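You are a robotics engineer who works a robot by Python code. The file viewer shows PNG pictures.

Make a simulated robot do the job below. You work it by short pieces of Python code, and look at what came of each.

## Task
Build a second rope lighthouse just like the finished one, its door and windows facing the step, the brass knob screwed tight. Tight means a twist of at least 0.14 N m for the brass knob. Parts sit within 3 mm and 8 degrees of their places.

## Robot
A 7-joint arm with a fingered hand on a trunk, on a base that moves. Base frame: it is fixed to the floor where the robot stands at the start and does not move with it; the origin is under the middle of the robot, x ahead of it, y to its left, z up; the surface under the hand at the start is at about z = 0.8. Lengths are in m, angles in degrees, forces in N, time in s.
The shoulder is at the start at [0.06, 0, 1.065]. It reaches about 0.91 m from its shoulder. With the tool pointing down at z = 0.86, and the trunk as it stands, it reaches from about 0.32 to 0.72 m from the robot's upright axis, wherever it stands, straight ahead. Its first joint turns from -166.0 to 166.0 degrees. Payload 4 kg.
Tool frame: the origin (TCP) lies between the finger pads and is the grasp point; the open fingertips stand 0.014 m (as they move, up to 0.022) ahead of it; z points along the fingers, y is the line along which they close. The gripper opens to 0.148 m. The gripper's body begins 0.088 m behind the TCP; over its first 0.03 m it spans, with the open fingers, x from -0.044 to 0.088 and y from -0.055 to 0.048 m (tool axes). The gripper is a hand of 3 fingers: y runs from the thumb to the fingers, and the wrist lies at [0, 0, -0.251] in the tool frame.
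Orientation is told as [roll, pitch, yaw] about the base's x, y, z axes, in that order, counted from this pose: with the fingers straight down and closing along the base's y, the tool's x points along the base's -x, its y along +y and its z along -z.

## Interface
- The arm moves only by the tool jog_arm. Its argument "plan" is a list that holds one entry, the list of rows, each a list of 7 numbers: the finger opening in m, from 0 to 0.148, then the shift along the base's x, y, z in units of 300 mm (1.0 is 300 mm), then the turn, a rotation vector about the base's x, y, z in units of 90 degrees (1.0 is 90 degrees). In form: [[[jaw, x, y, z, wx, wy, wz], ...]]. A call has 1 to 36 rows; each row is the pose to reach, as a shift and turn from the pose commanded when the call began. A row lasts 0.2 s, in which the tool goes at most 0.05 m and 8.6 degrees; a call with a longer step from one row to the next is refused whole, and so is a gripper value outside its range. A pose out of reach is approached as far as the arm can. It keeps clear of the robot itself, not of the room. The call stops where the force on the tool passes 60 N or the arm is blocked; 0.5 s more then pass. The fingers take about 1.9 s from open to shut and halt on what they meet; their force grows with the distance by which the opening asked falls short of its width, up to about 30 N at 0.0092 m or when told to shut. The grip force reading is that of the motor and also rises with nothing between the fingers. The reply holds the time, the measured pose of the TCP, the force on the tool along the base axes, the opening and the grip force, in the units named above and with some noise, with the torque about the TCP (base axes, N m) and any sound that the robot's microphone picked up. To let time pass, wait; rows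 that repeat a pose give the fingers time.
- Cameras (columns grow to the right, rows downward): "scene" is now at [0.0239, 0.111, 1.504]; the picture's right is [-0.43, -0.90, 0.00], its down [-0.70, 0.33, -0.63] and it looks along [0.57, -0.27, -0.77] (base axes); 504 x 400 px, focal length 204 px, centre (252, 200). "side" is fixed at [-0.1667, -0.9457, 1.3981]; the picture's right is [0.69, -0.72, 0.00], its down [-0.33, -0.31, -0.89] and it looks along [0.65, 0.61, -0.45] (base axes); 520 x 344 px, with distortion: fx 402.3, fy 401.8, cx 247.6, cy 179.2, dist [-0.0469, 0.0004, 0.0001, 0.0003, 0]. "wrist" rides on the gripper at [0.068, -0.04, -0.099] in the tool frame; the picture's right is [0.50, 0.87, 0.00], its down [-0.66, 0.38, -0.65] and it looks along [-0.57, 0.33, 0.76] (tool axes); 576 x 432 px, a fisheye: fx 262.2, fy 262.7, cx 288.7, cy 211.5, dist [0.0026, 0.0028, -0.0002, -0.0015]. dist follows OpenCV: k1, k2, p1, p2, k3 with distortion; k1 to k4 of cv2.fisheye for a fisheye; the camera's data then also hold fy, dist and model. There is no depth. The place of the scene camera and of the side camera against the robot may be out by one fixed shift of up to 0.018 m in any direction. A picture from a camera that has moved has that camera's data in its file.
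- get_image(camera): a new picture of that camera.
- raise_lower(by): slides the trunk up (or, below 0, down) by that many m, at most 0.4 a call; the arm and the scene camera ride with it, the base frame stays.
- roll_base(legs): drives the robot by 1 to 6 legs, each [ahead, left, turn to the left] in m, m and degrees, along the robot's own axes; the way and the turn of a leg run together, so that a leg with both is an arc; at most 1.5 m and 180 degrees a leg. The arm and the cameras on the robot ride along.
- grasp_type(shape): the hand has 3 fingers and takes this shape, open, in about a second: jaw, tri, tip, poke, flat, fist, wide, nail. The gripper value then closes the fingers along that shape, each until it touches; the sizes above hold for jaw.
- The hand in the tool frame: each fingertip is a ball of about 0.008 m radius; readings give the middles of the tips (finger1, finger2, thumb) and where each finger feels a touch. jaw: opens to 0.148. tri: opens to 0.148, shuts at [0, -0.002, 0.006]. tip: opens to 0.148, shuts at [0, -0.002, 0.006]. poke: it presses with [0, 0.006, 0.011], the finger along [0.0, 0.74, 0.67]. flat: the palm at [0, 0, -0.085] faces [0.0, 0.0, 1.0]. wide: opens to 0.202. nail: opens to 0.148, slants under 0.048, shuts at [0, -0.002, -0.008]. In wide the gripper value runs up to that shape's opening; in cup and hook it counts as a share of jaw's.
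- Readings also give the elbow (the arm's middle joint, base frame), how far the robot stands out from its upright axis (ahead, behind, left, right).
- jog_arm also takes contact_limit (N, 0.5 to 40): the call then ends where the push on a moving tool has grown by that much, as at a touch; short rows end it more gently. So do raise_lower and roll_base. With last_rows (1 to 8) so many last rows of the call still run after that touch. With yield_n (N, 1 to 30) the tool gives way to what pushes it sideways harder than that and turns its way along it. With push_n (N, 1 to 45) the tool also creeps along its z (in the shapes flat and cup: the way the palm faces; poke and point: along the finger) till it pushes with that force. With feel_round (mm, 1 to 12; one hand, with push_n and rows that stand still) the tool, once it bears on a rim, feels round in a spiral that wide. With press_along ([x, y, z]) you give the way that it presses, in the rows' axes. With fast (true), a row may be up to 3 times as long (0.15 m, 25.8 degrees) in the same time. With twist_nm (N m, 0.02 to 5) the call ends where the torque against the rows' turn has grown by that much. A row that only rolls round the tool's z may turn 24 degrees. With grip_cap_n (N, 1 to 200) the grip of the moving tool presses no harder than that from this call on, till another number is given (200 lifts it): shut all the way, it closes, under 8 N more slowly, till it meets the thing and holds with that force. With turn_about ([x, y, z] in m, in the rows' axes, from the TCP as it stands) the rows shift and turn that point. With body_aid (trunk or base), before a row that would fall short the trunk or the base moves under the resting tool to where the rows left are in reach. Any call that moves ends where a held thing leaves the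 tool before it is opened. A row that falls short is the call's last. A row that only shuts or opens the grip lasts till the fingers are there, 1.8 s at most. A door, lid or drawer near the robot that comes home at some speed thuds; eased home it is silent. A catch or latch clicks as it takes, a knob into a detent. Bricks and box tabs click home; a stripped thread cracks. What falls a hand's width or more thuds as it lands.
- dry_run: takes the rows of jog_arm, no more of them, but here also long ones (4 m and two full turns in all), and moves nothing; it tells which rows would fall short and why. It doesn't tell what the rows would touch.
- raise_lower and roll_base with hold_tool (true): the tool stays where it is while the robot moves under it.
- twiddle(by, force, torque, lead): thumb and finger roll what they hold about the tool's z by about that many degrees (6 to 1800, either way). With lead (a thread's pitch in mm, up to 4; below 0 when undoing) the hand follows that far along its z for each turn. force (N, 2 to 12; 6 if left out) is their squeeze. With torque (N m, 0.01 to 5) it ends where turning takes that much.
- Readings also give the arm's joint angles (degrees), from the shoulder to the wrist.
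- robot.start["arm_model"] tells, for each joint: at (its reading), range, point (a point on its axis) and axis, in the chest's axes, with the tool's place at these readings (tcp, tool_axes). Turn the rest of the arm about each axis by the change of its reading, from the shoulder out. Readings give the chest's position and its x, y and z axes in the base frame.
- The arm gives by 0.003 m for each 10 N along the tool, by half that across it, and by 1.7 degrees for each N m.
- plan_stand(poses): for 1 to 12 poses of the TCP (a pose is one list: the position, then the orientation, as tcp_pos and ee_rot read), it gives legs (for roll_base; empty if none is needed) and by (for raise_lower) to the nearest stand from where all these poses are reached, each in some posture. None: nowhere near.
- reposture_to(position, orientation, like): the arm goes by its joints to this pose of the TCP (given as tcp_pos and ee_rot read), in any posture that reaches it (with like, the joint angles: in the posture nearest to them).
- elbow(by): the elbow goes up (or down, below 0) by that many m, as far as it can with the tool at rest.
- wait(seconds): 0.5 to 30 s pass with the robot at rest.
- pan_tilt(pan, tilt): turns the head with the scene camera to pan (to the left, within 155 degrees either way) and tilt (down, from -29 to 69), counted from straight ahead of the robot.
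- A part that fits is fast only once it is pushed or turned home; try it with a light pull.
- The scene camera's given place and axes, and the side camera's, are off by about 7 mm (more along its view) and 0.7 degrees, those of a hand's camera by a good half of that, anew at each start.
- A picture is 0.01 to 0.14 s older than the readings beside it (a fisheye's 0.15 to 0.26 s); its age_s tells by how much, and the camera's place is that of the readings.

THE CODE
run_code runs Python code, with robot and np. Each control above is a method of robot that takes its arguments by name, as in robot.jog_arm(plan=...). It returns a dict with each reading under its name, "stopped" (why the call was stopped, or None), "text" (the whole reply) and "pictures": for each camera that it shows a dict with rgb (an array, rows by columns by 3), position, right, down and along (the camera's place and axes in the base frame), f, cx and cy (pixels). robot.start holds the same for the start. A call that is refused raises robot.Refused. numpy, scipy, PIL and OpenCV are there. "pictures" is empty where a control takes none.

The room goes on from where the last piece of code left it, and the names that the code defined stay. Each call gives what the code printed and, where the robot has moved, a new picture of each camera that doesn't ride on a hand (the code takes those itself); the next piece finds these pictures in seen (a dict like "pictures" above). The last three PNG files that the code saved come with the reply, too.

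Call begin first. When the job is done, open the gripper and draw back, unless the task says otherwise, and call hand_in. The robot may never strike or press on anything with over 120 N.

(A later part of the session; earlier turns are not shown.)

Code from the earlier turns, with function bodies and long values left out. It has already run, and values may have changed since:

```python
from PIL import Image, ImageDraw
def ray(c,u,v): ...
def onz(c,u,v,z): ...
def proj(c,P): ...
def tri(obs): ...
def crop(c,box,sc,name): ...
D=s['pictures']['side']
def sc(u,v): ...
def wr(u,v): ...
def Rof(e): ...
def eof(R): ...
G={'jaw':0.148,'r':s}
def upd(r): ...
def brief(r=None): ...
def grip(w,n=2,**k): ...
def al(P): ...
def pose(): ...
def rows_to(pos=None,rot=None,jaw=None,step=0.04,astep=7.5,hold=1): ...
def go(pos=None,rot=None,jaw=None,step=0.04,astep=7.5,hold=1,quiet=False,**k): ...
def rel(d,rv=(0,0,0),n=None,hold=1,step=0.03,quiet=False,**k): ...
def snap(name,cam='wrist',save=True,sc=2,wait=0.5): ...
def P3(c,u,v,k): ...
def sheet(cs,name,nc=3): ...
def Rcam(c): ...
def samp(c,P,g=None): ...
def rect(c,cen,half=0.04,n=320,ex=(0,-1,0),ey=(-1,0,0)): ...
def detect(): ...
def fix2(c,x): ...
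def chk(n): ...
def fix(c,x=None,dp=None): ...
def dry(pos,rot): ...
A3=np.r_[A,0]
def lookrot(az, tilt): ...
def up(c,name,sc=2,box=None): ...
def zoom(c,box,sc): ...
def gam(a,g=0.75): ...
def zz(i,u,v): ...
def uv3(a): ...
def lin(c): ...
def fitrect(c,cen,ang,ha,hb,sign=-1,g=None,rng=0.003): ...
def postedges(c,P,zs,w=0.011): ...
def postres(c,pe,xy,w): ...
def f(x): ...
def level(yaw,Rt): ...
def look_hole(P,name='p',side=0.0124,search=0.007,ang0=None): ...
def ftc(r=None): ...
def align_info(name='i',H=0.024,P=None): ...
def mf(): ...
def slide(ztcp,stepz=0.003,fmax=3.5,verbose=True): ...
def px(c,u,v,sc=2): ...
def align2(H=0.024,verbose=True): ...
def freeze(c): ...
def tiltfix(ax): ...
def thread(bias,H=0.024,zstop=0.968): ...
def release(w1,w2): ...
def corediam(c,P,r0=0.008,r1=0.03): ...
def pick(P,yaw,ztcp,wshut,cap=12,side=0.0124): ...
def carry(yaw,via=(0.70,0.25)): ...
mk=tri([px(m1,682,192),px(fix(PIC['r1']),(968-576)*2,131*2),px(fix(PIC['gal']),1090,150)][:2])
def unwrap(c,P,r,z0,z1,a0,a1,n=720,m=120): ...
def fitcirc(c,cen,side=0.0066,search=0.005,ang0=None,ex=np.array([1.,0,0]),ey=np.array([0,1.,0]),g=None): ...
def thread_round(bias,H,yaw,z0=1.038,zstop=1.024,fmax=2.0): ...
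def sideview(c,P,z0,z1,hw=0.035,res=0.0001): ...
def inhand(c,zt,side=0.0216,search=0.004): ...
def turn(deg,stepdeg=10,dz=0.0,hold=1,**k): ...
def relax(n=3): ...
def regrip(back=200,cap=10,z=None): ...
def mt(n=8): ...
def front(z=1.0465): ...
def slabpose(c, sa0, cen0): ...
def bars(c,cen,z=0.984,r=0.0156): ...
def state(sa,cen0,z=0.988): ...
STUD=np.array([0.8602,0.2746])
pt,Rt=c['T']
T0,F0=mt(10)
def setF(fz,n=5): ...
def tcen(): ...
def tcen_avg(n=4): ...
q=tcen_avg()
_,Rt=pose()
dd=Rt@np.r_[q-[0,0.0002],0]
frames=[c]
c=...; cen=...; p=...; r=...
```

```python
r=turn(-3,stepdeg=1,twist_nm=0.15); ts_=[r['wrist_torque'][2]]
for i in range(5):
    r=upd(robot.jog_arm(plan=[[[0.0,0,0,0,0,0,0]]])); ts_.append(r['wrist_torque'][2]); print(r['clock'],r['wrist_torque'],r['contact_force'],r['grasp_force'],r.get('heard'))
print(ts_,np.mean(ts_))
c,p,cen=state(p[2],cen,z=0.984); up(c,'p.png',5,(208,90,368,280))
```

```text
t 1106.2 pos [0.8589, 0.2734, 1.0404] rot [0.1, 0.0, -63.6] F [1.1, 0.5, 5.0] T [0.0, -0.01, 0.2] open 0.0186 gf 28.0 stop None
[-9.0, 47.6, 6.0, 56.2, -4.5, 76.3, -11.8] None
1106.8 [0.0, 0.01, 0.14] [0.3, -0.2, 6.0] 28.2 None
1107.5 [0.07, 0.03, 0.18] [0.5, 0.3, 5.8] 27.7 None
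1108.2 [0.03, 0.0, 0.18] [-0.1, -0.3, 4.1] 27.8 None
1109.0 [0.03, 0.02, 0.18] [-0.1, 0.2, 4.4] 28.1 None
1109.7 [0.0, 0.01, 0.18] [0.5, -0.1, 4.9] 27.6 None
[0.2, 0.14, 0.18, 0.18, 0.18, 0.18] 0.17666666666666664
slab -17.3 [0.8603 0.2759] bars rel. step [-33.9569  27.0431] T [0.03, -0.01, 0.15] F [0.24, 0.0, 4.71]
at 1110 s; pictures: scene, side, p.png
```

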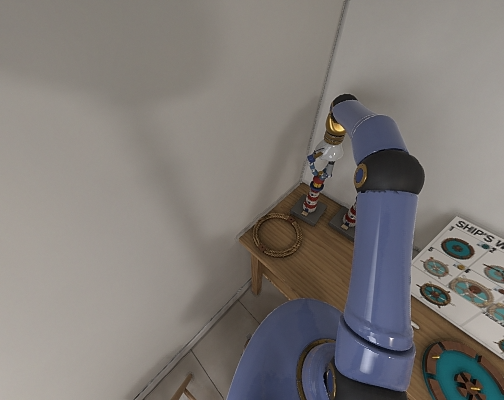

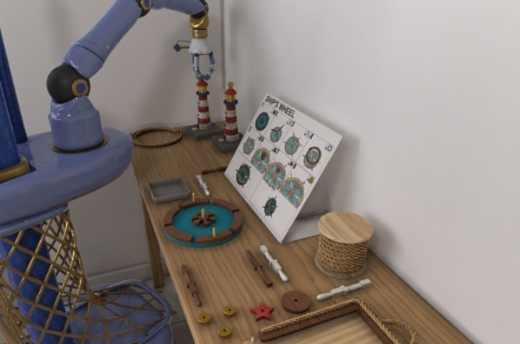

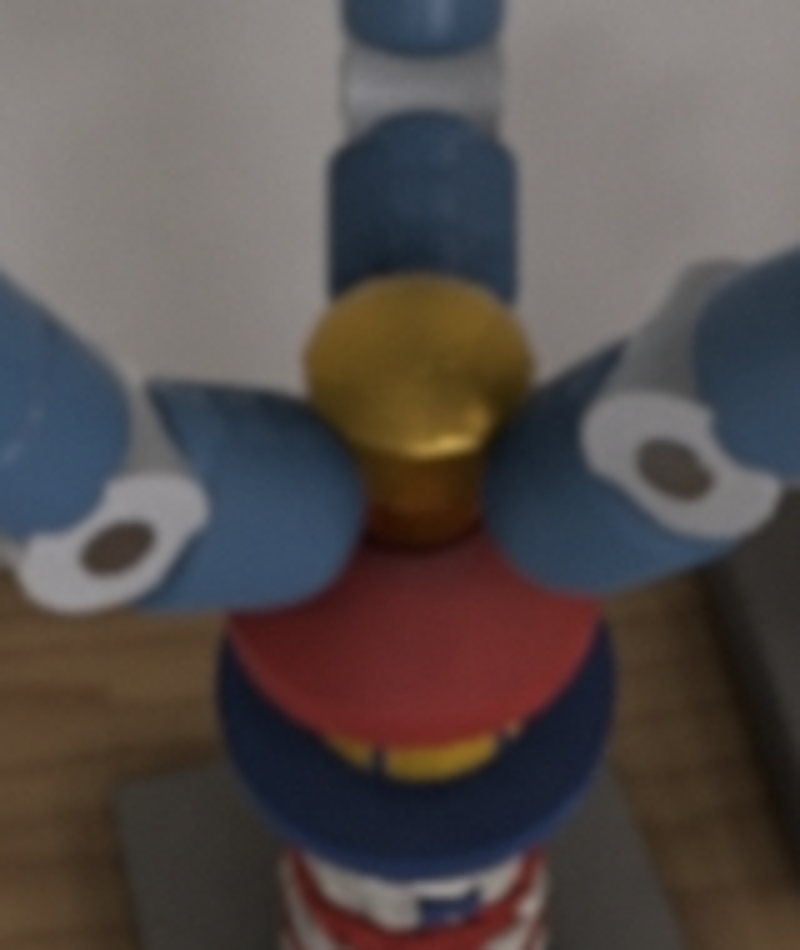

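```python
def tq(n=3):
    a=[]
    for i in range(n):
        r=upd(robot.jog_arm(plan=[[[0.0,0,0,0,0,0,0]]])); a.append(r['wrist_torque'][2])
        if r.get('heard'): print('HEARD',r['heard'])
    return a
frames=[c]
for k in range(6):
    r=turn(-4,stepdeg=1,twist_nm=0.12); a=[r['wrist_torque'][2]]+tq(3)
    c,p,cen=state(p[2],cen,z=0.984); frames.append(c); print('  torque',a,np.mean(a).round(3),G['r']['grasp_force'],G['r']['opening'])
    if np.mean(a)>0.215 or r['stopped'] or p[2]<-21 or G['r']['opening']<0.0165 or r.get('heard'): break
Image.fromarray(np.hstack([zoom(x,(258,165,328,255),5)[::-1,::-1] for x in frames[::-1][:5][::-1]])).save('p.png')
```

```text
t 1111.7 pos [0.8589, 0.2737, 1.0405] rot [0.1, 0.2, -67.8] F [1.2, -0.5, 2.4] T [-0.03, -0.02, 0.18] open 0.0187 gf 28.3 stop None
[-9.4, 47.6, 5.2, 56.1, -3.9, 76.4, -7.9] None
slab -17.3 [0.86   0.2743] bars rel. step [-35.4279  25.5721] T [0.03, 0.03, 0.19] F [0.59, -0.2, 2.89]
  torque [0.18, 0.2, 0.18, 0.19] 0.188 27.2 0.0187
t 1115.8 pos [0.859, 0.2737, 1.0405] rot [-0.1, 0.1, -71.5] F [-0.8, 0.7, 3.8] T [0.04, -0.01, 0.22] open 0.0187 gf 28.0 stop None
[-9.8, 47.7, 4.4, 55.8, -3.4, 76.7, -4.4] None
slab -17.5 [0.8598 0.2754] bars rel. step [-34.8595] T [0.03, 0.0, 0.2] F [-0.28, 0.17, 2.85]
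  torque [0.22, 0.22, 0.19, 0.15] 0.195 27.9 0.0188
t 1119.9 pos [0.8589, 0.2738, 1.0405] rot [0.0, -0.1, -75.7] F [0.2, -0.5, 3.0] T [-0.01, 0.01, 0.18] open 0.0188 gf 28.3 stop None
[-10.2, 47.6, 3.7, 56.0, -2.8, 76.5, -0.6] None
slab -17.4 [0.8585 0.2754] bars rel. step [-35.9133] T [0.0, 0.01, 0.22] F [0.2, -0.36, 2.82]
  torque [0.18, 0.22, 0.21, 0.19] 0.2 27.9 0.0188
t 1124.0 pos [0.8589, 0.2739, 1.0404] rot [0.0, 0.1, -79.8] F [-0.3, 0.5, 2.1] T [0.0, 0.0, 0.21] open 0.019 gf 28.3 stop None
[-10.5, 47.6, 2.9, 56.0, -2.1, 76.4, 3.2] None
slab -17.4 [0.8601 0.2755] bars rel. step [-76.5457 -35.5457] T [0.01, -0.01, 0.24] F [0.06, 0.52, 3.01]
  torque [0.21, 0.21, 0.21, 0.21] 0.21 27.9 0.019
t 1128.1 pos [0.8595, 0.2759, 1.0414] rot [0.1, -0.1, -83.7] F [-0.1, -0.4, 3.3] T [0.01, 0.02, 0.25] open 0.0188 gf 28.3 stop None
[-11.0, 47.5, 2.1, 56.1, -1.6, 76.3, 6.9] None
slab -17.4 [0.8591 0.2761] bars rel. step [-36.5615] T [0.0, -0.03, 0.2] F [0.07, 0.44, 2.9]
  torque [0.25, 0.25, 0.28, 0.22] 0.25 28.2 0.0191
at 1131 s; pictures: scene, side, p.png
```

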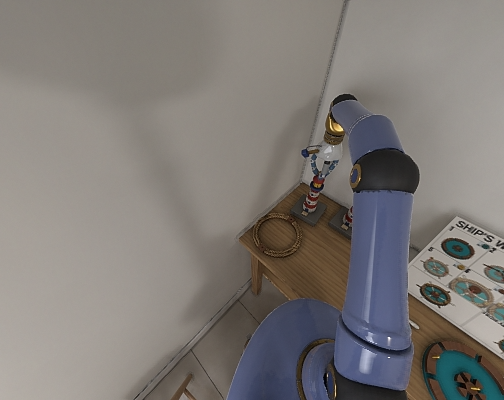

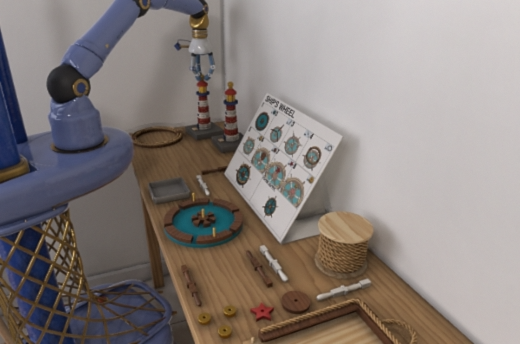

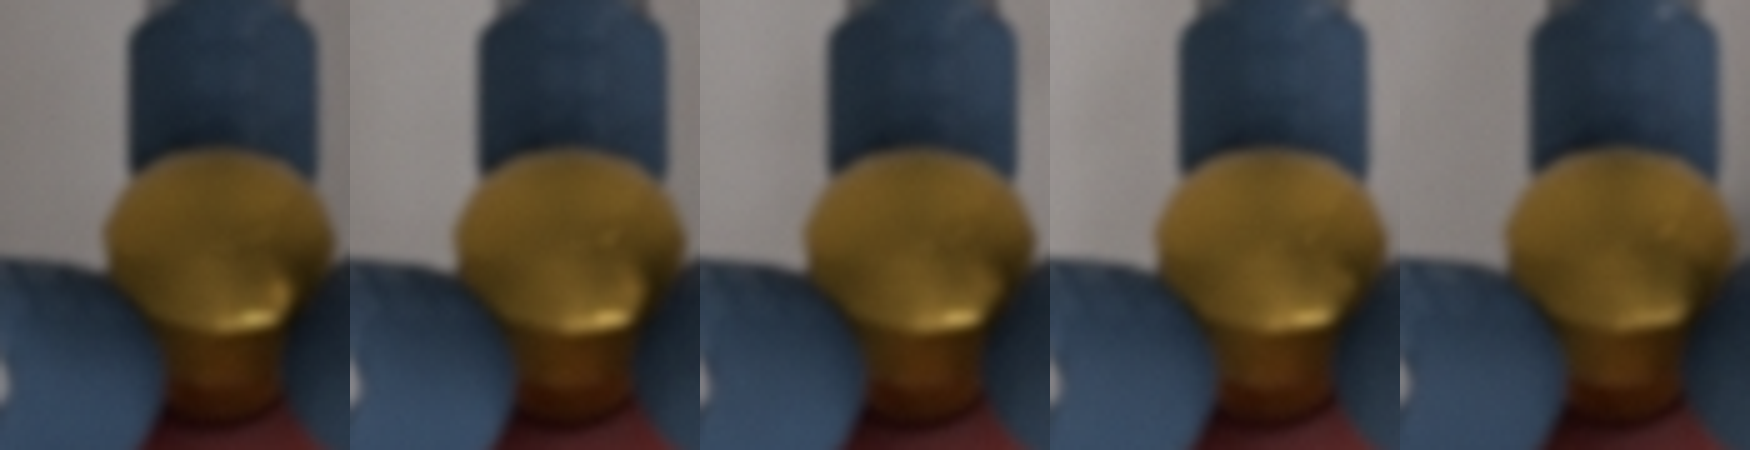

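```python
ca=fix(snap('k',save=False))
r=grip(0.034,n=3); print(r['mean force'],r.get('heard'))
cb=fix(snap('k',save=False)); upd(robot.wait(seconds=5)); cc=fix(snap('k',save=False))
Image.fromarray(np.hstack([gam(zoom(x,(258,165,328,255),7)[::-1,::-1]) for x in (ca,cb,cc)])).save('g.png')
grip(0.064,n=2)
STUD=np.array([0.8602,0.2750])
turn(36,stepdeg=10)
c=fix(snap('k',save=False)); pt,Rt=c['T']
rel([*(STUD-pt[:2]),0],level(-47.4,Rt),quiet=True)
r=rel([0,0,0.9985-pt[2]],step=0.008,contact_limit=3)
c,p,cen=state(-17.4,STUD); kfin=c; up(c,'p.png',4,(188,70,388,350))
```

```text
[0.08, 0.08, 1.29] None
t 1141.2 pos [0.859, 0.2742, 1.0398] rot [0.1, 0.0, -47.8] F [-0.2, -0.3, 0.3] T [0.0, 0.0, 0.0] open 0.062 gf 0.0 stop None
[-7.7, 47.7, 9.0, 56.5, -6.9, 76.1, -26.3] None
t 1144.3 pos [0.8597, 0.275, 0.9998] rot [-0.4, 0.3, -47.6] F [0.3, 0.0, 0.5] T [0.02, -0.04, 0.02] open 0.0626 gf 0.1 stop None
slab -17.4 [0.8596 0.2753] bars rel. step [-34.3257  26.1743] T [-0.01, -0.03, 0.01] F [0.09, 0.25, 0.43]
at 1145 s; pictures: scene, side, g.png, p.png
```

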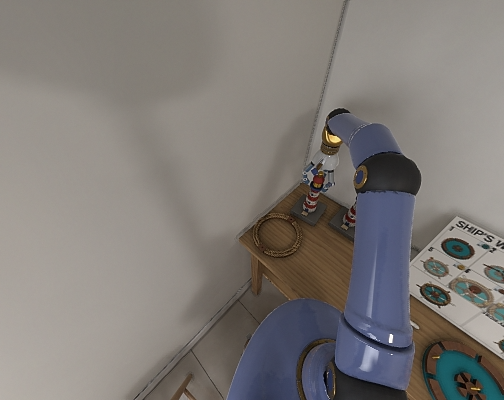

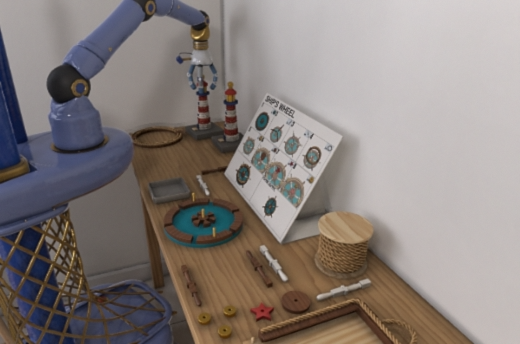

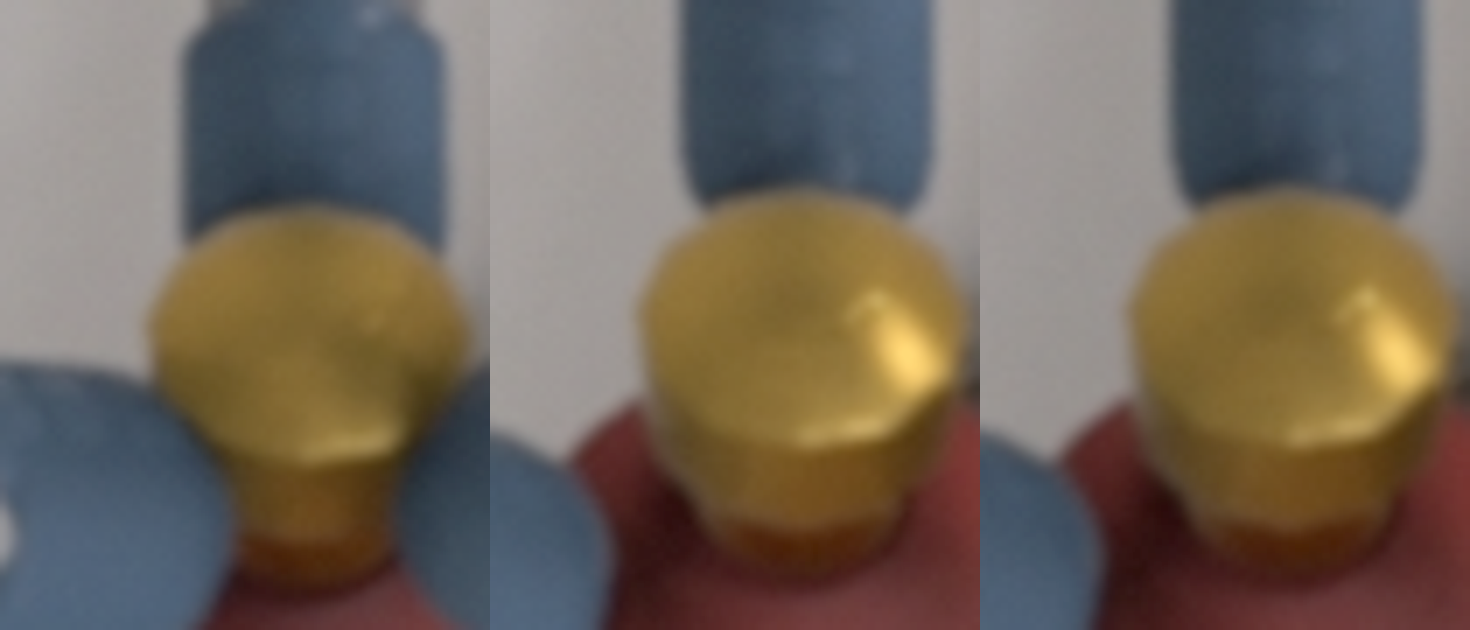

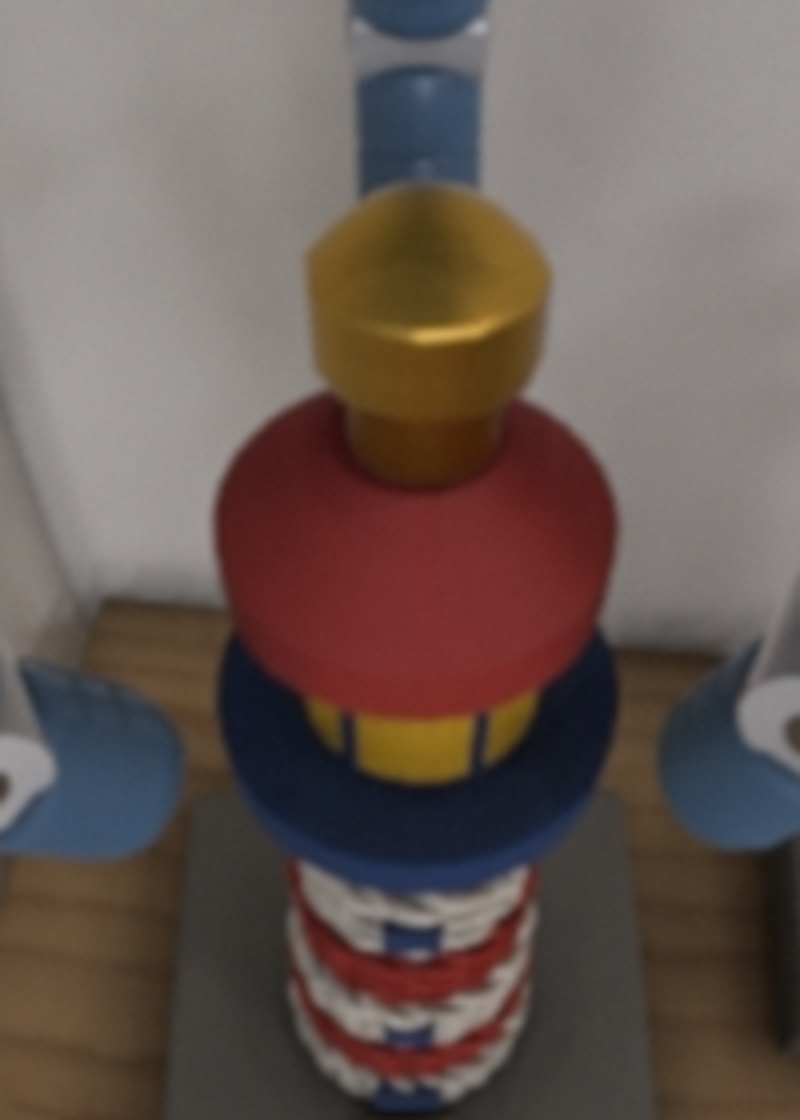

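```python
rel([0,0,0.095],step=0.015,quiet=True)
go([0.72,0.31,1.09],[0,0,-47.4],quiet=True)
r=upd(robot.grasp_type(shape='jaw')); G['jaw']=0.148
NEW=np.array([0.8597,0.2753,0]); MOD=np.r_[mk[0][:2],0]
e1=lookrot(-17.4,25); pN=NEW-0.15*uv3(-17.4)+0.035*uv3(72.6)+[0,0,0.975]
go(pN+[0,0,0.1],e1,quiet=True); go(pN,e1,step=0.02)
cN=fix(snap('fn',save=False))
e2=lookrot(-24,25); pM=MOD-0.15*uv3(-24)+0.035*uv3(66)+[0,0,0.975]
go((pN+pM)/2-0.02*A3,e2,step=0.02,quiet=True); go(pM,e2,step=0.02)
cM=fix(snap('fm',save=False))
Image.fromarray(np.hstack([sideview(cN,NEW,0.79,1.065,hw=0.065,res=0.00025),sideview(cM,MOD,0.79,1.065,hw=0.065,res=0.00025)])).save('s1.png'); up(cM,'p.png')
```

```text
t 1152.4 pos [0.7295, 0.3524, 0.9761] rot [13.1, -21.6, -49.8] F [0.1, -0.3, 0.5] T [0.03, 0.01, 0.0] open 0.1474 gf 0.0 stop None
t 1155.7 pos [0.7209, 0.191, 0.9745] rot [13.4, -21.6, -56.7] F [0.1, -0.6, -1.2] T [0.01, 0.0, 0.02] open 0.1474 gf 0.0 stop None
at 1156 s; pictures: scene, side, s1.png, p.png
```

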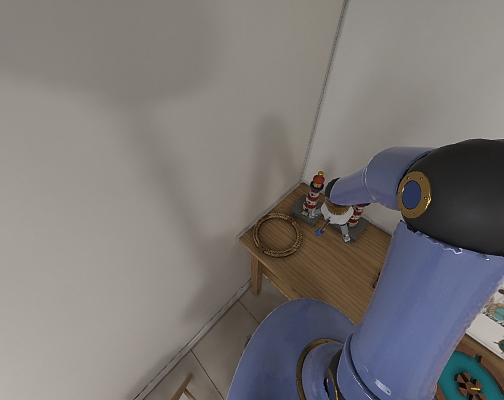

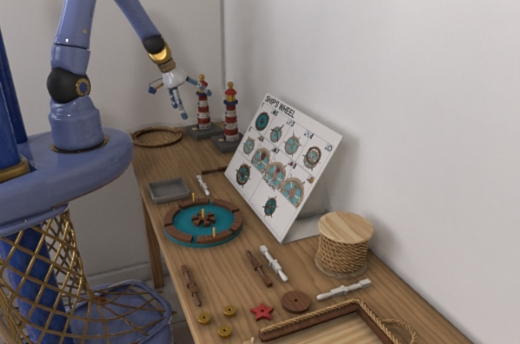

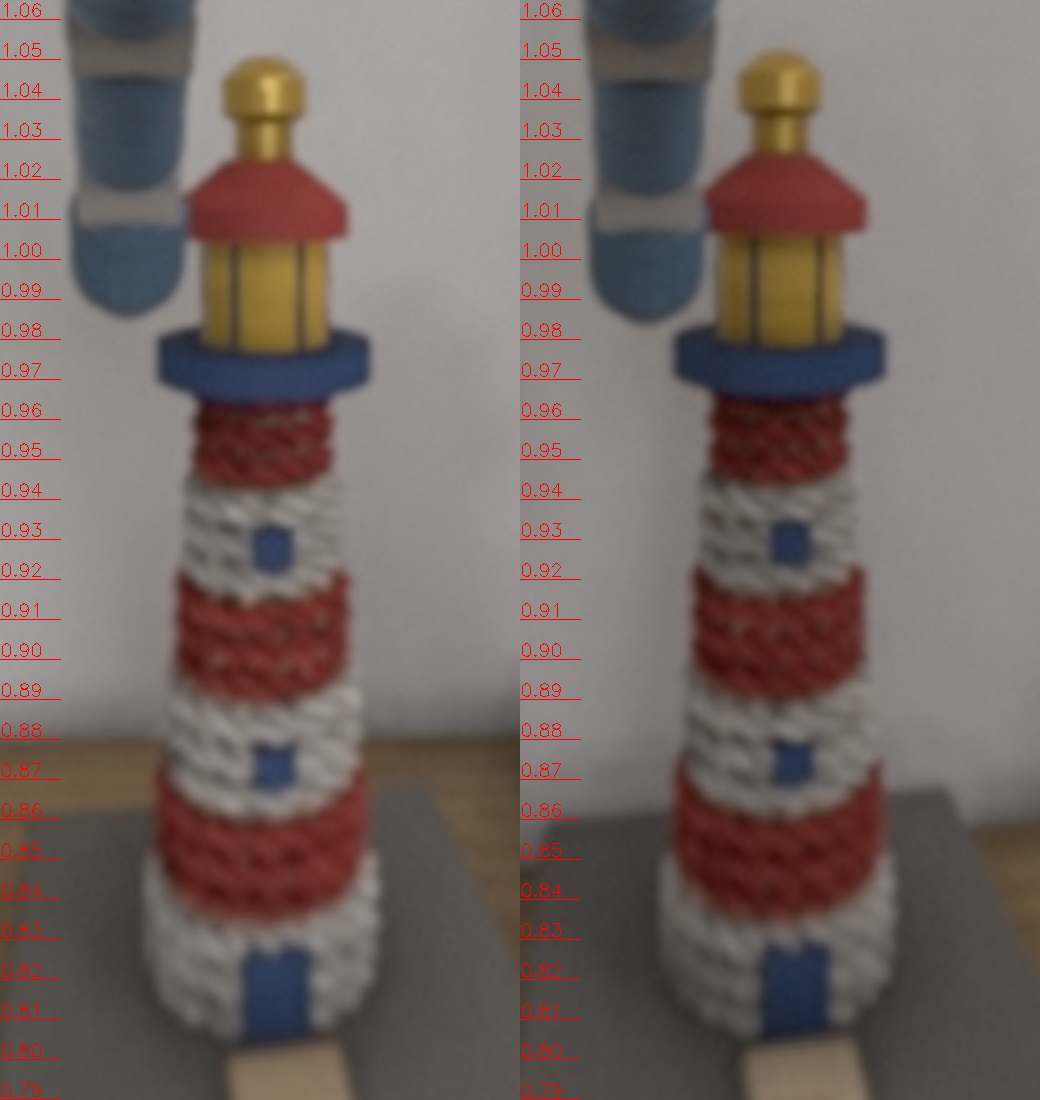

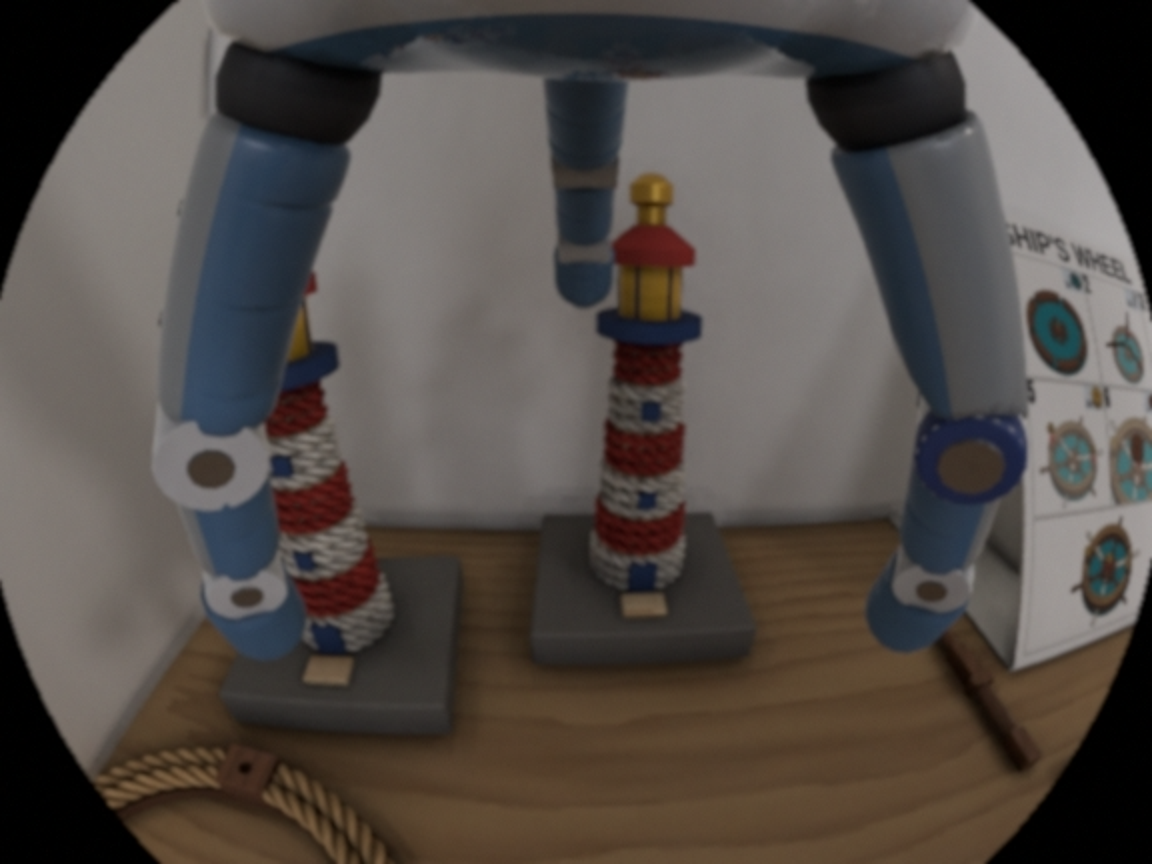

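```python
go(pM-0.06*A3+[0,0,0.06],e2,step=0.02,quiet=True)
go([0.58,0.10,1.17],[0,0,-45],step=0.03)
upd(robot.wait(seconds=2))
sdn=snap('sd','side',save=False,wait=0)
a=D['rgb'];b=sdn['rgb']
Image.fromarray(np.vstack([a[60:],b[60:]])).resize((1300,1420),Image.BICUBIC).save('s1.png')
upd(robot.pan_tilt(pan=60,tilt=62)); snap('st','scene',sc=2); brief()
```

```text
t 1159.5 pos [0.5803, 0.0997, 1.1681] rot [0.3, 0.1, -45.2] F [-0.4, -0.4, 0.0] T [-0.01, 0.02, -0.02] open 0.1474 gf 0.0 stop None
t 1163.5 pos [0.5804, 0.0995, 1.1681] rot [0.2, 0.1, -45.2] F [0.5, -1.3, -0.2] T [0.04, -0.02, -0.02] open 0.1474 gf 0.0 stop None
at 1163 s; pictures: scene, side, s1.png, st.png
```

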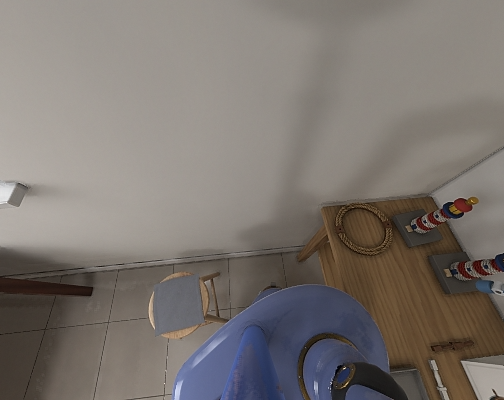

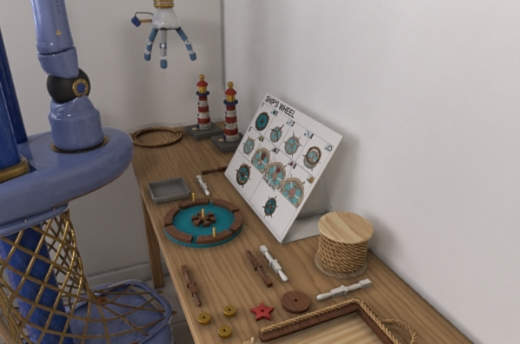

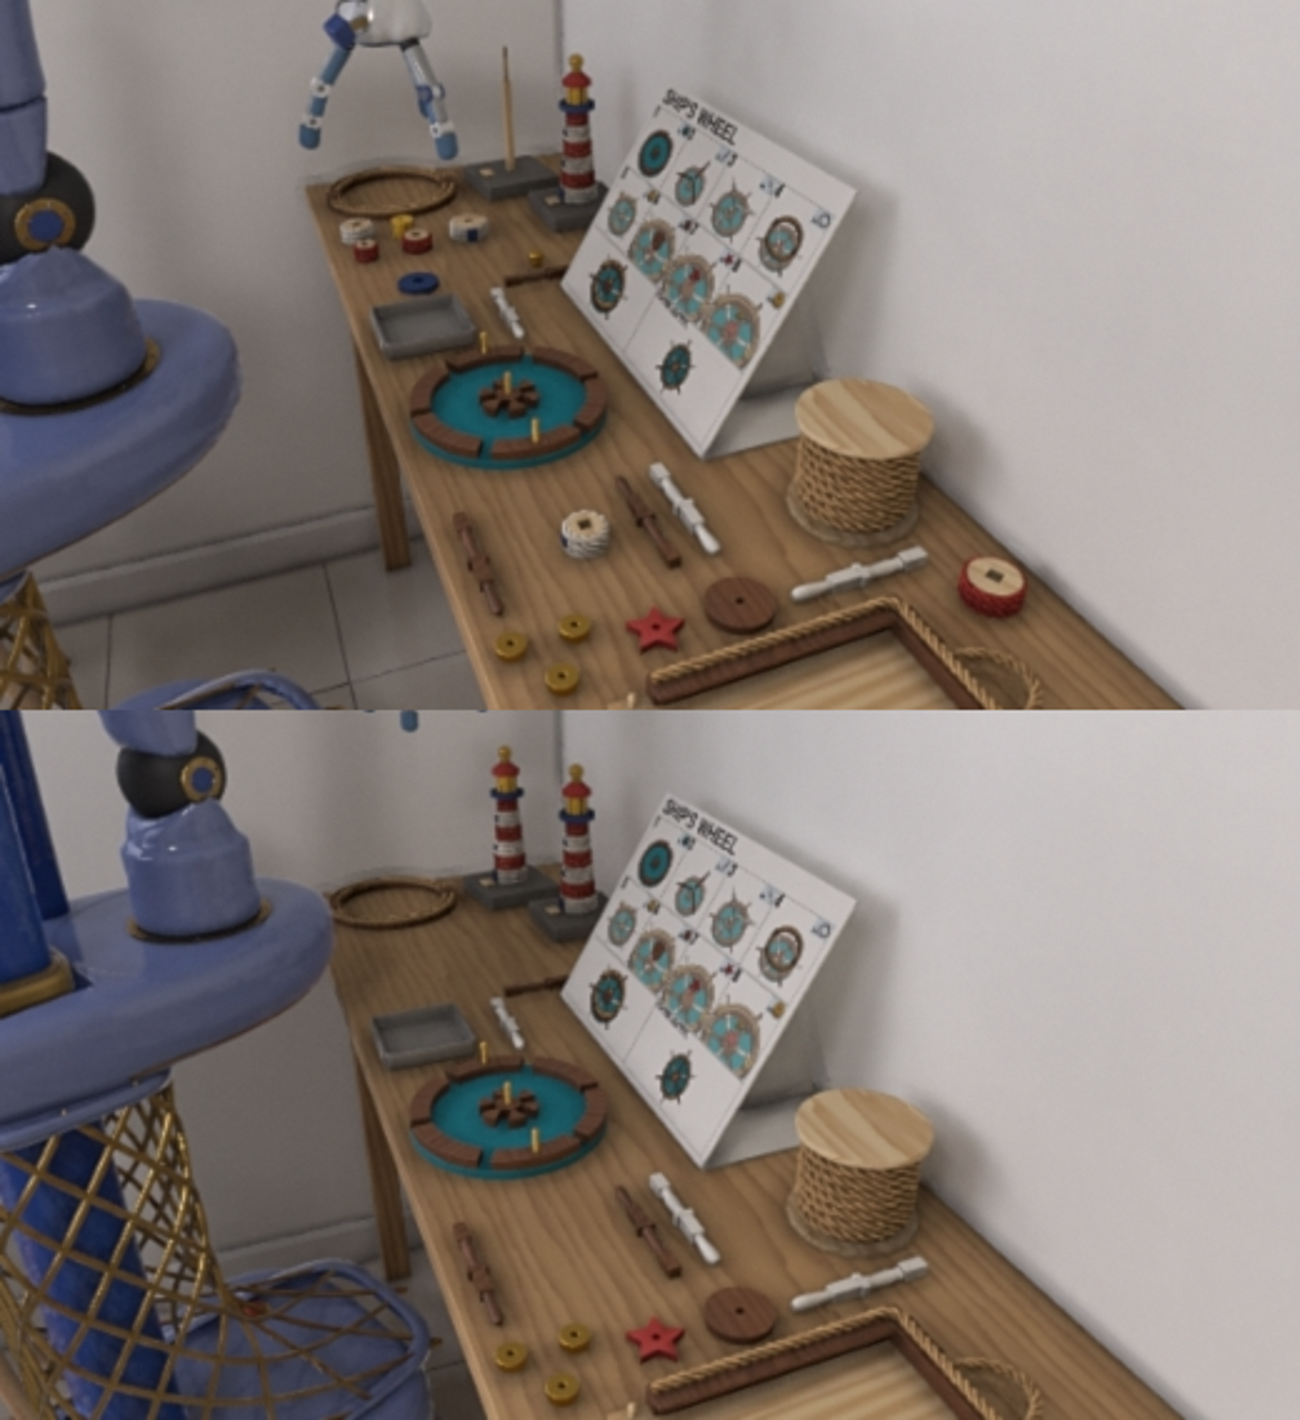

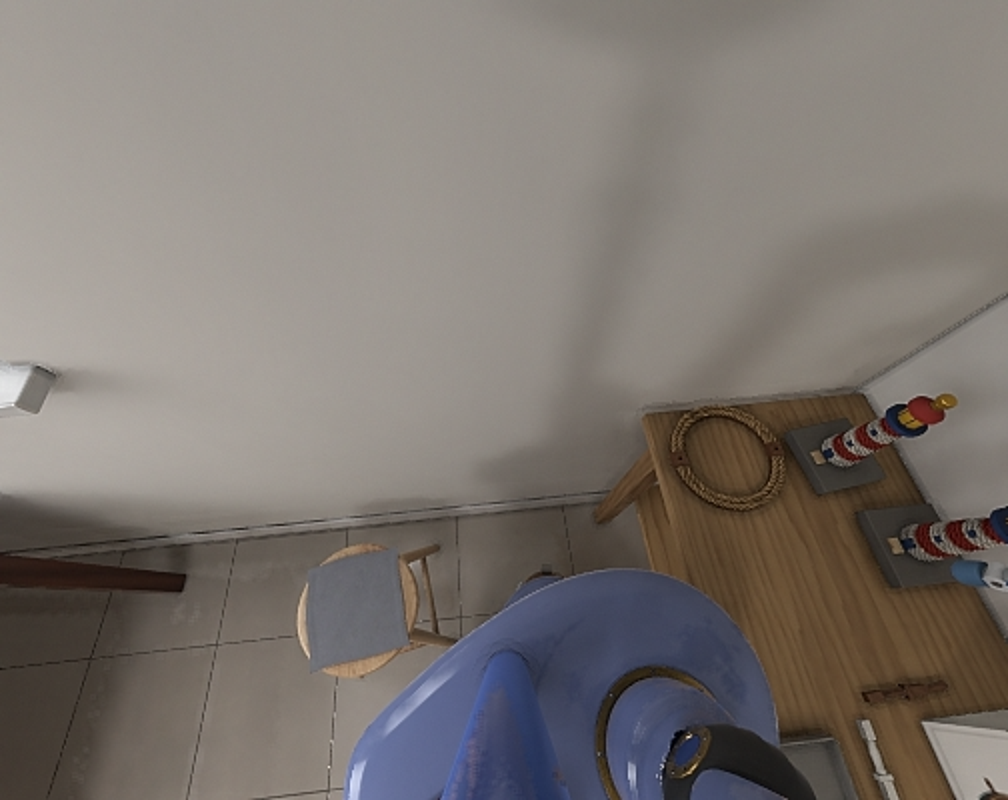

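```python
from PIL import Image
ims=[]
for c in ["scene","side","wrist"]:
    r=robot.get_image(camera=c)
    p=r["pictures"][c]
    im=Image.fromarray(np.asarray(p["rgb"]).astype(np.uint8))
    im=im.resize((im.width*2,im.height*2),Image.LANCZOS)
    im.save(f"final_{c}.png")
print(r["text"])
```

```text
taken
at 1163 s; pictures: final_scene.png, final_side.png, final_wrist.png
```

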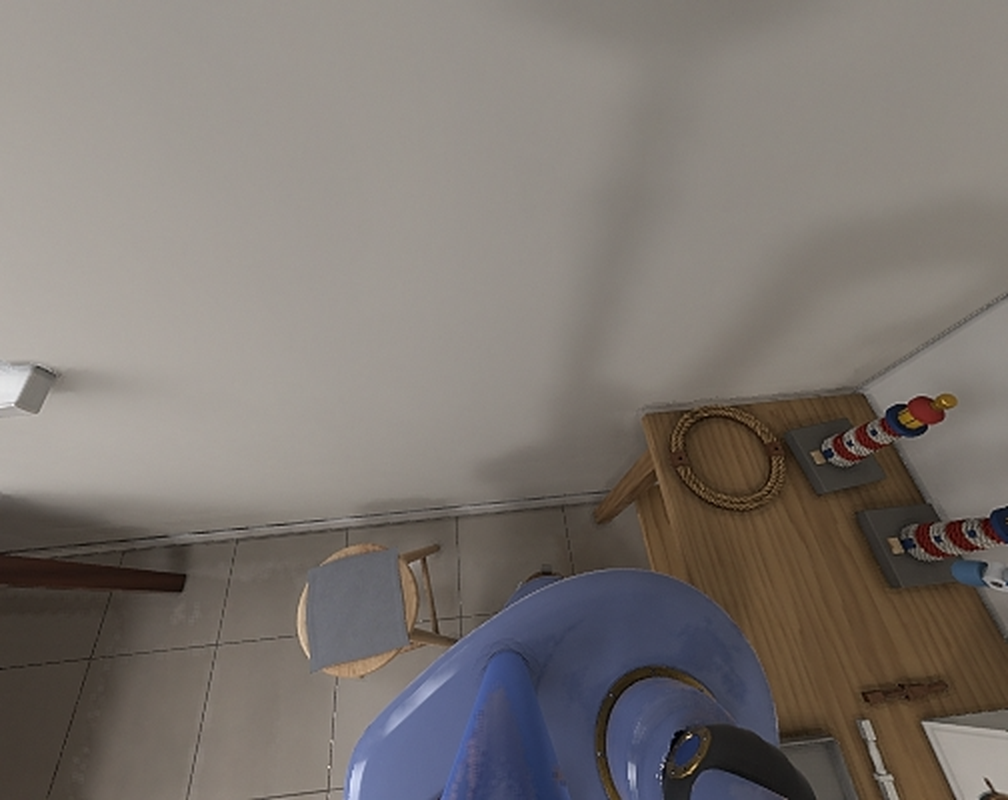

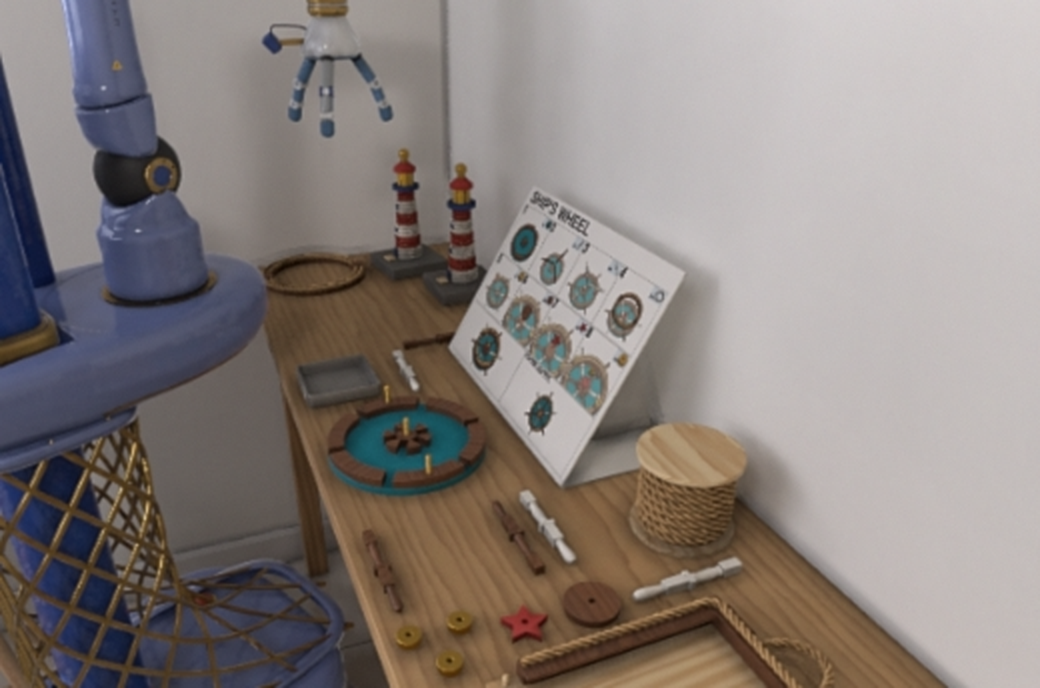

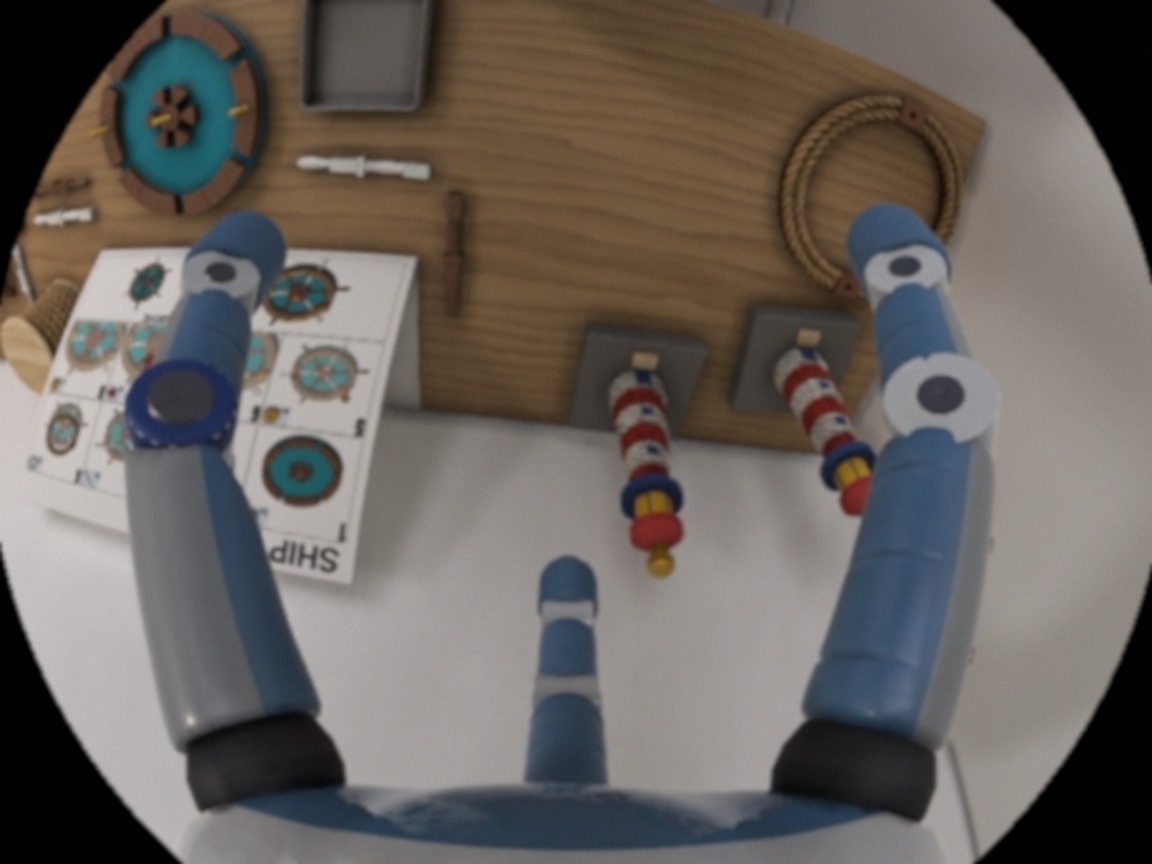

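Request:
hand_in()

```text
Handed in.
```

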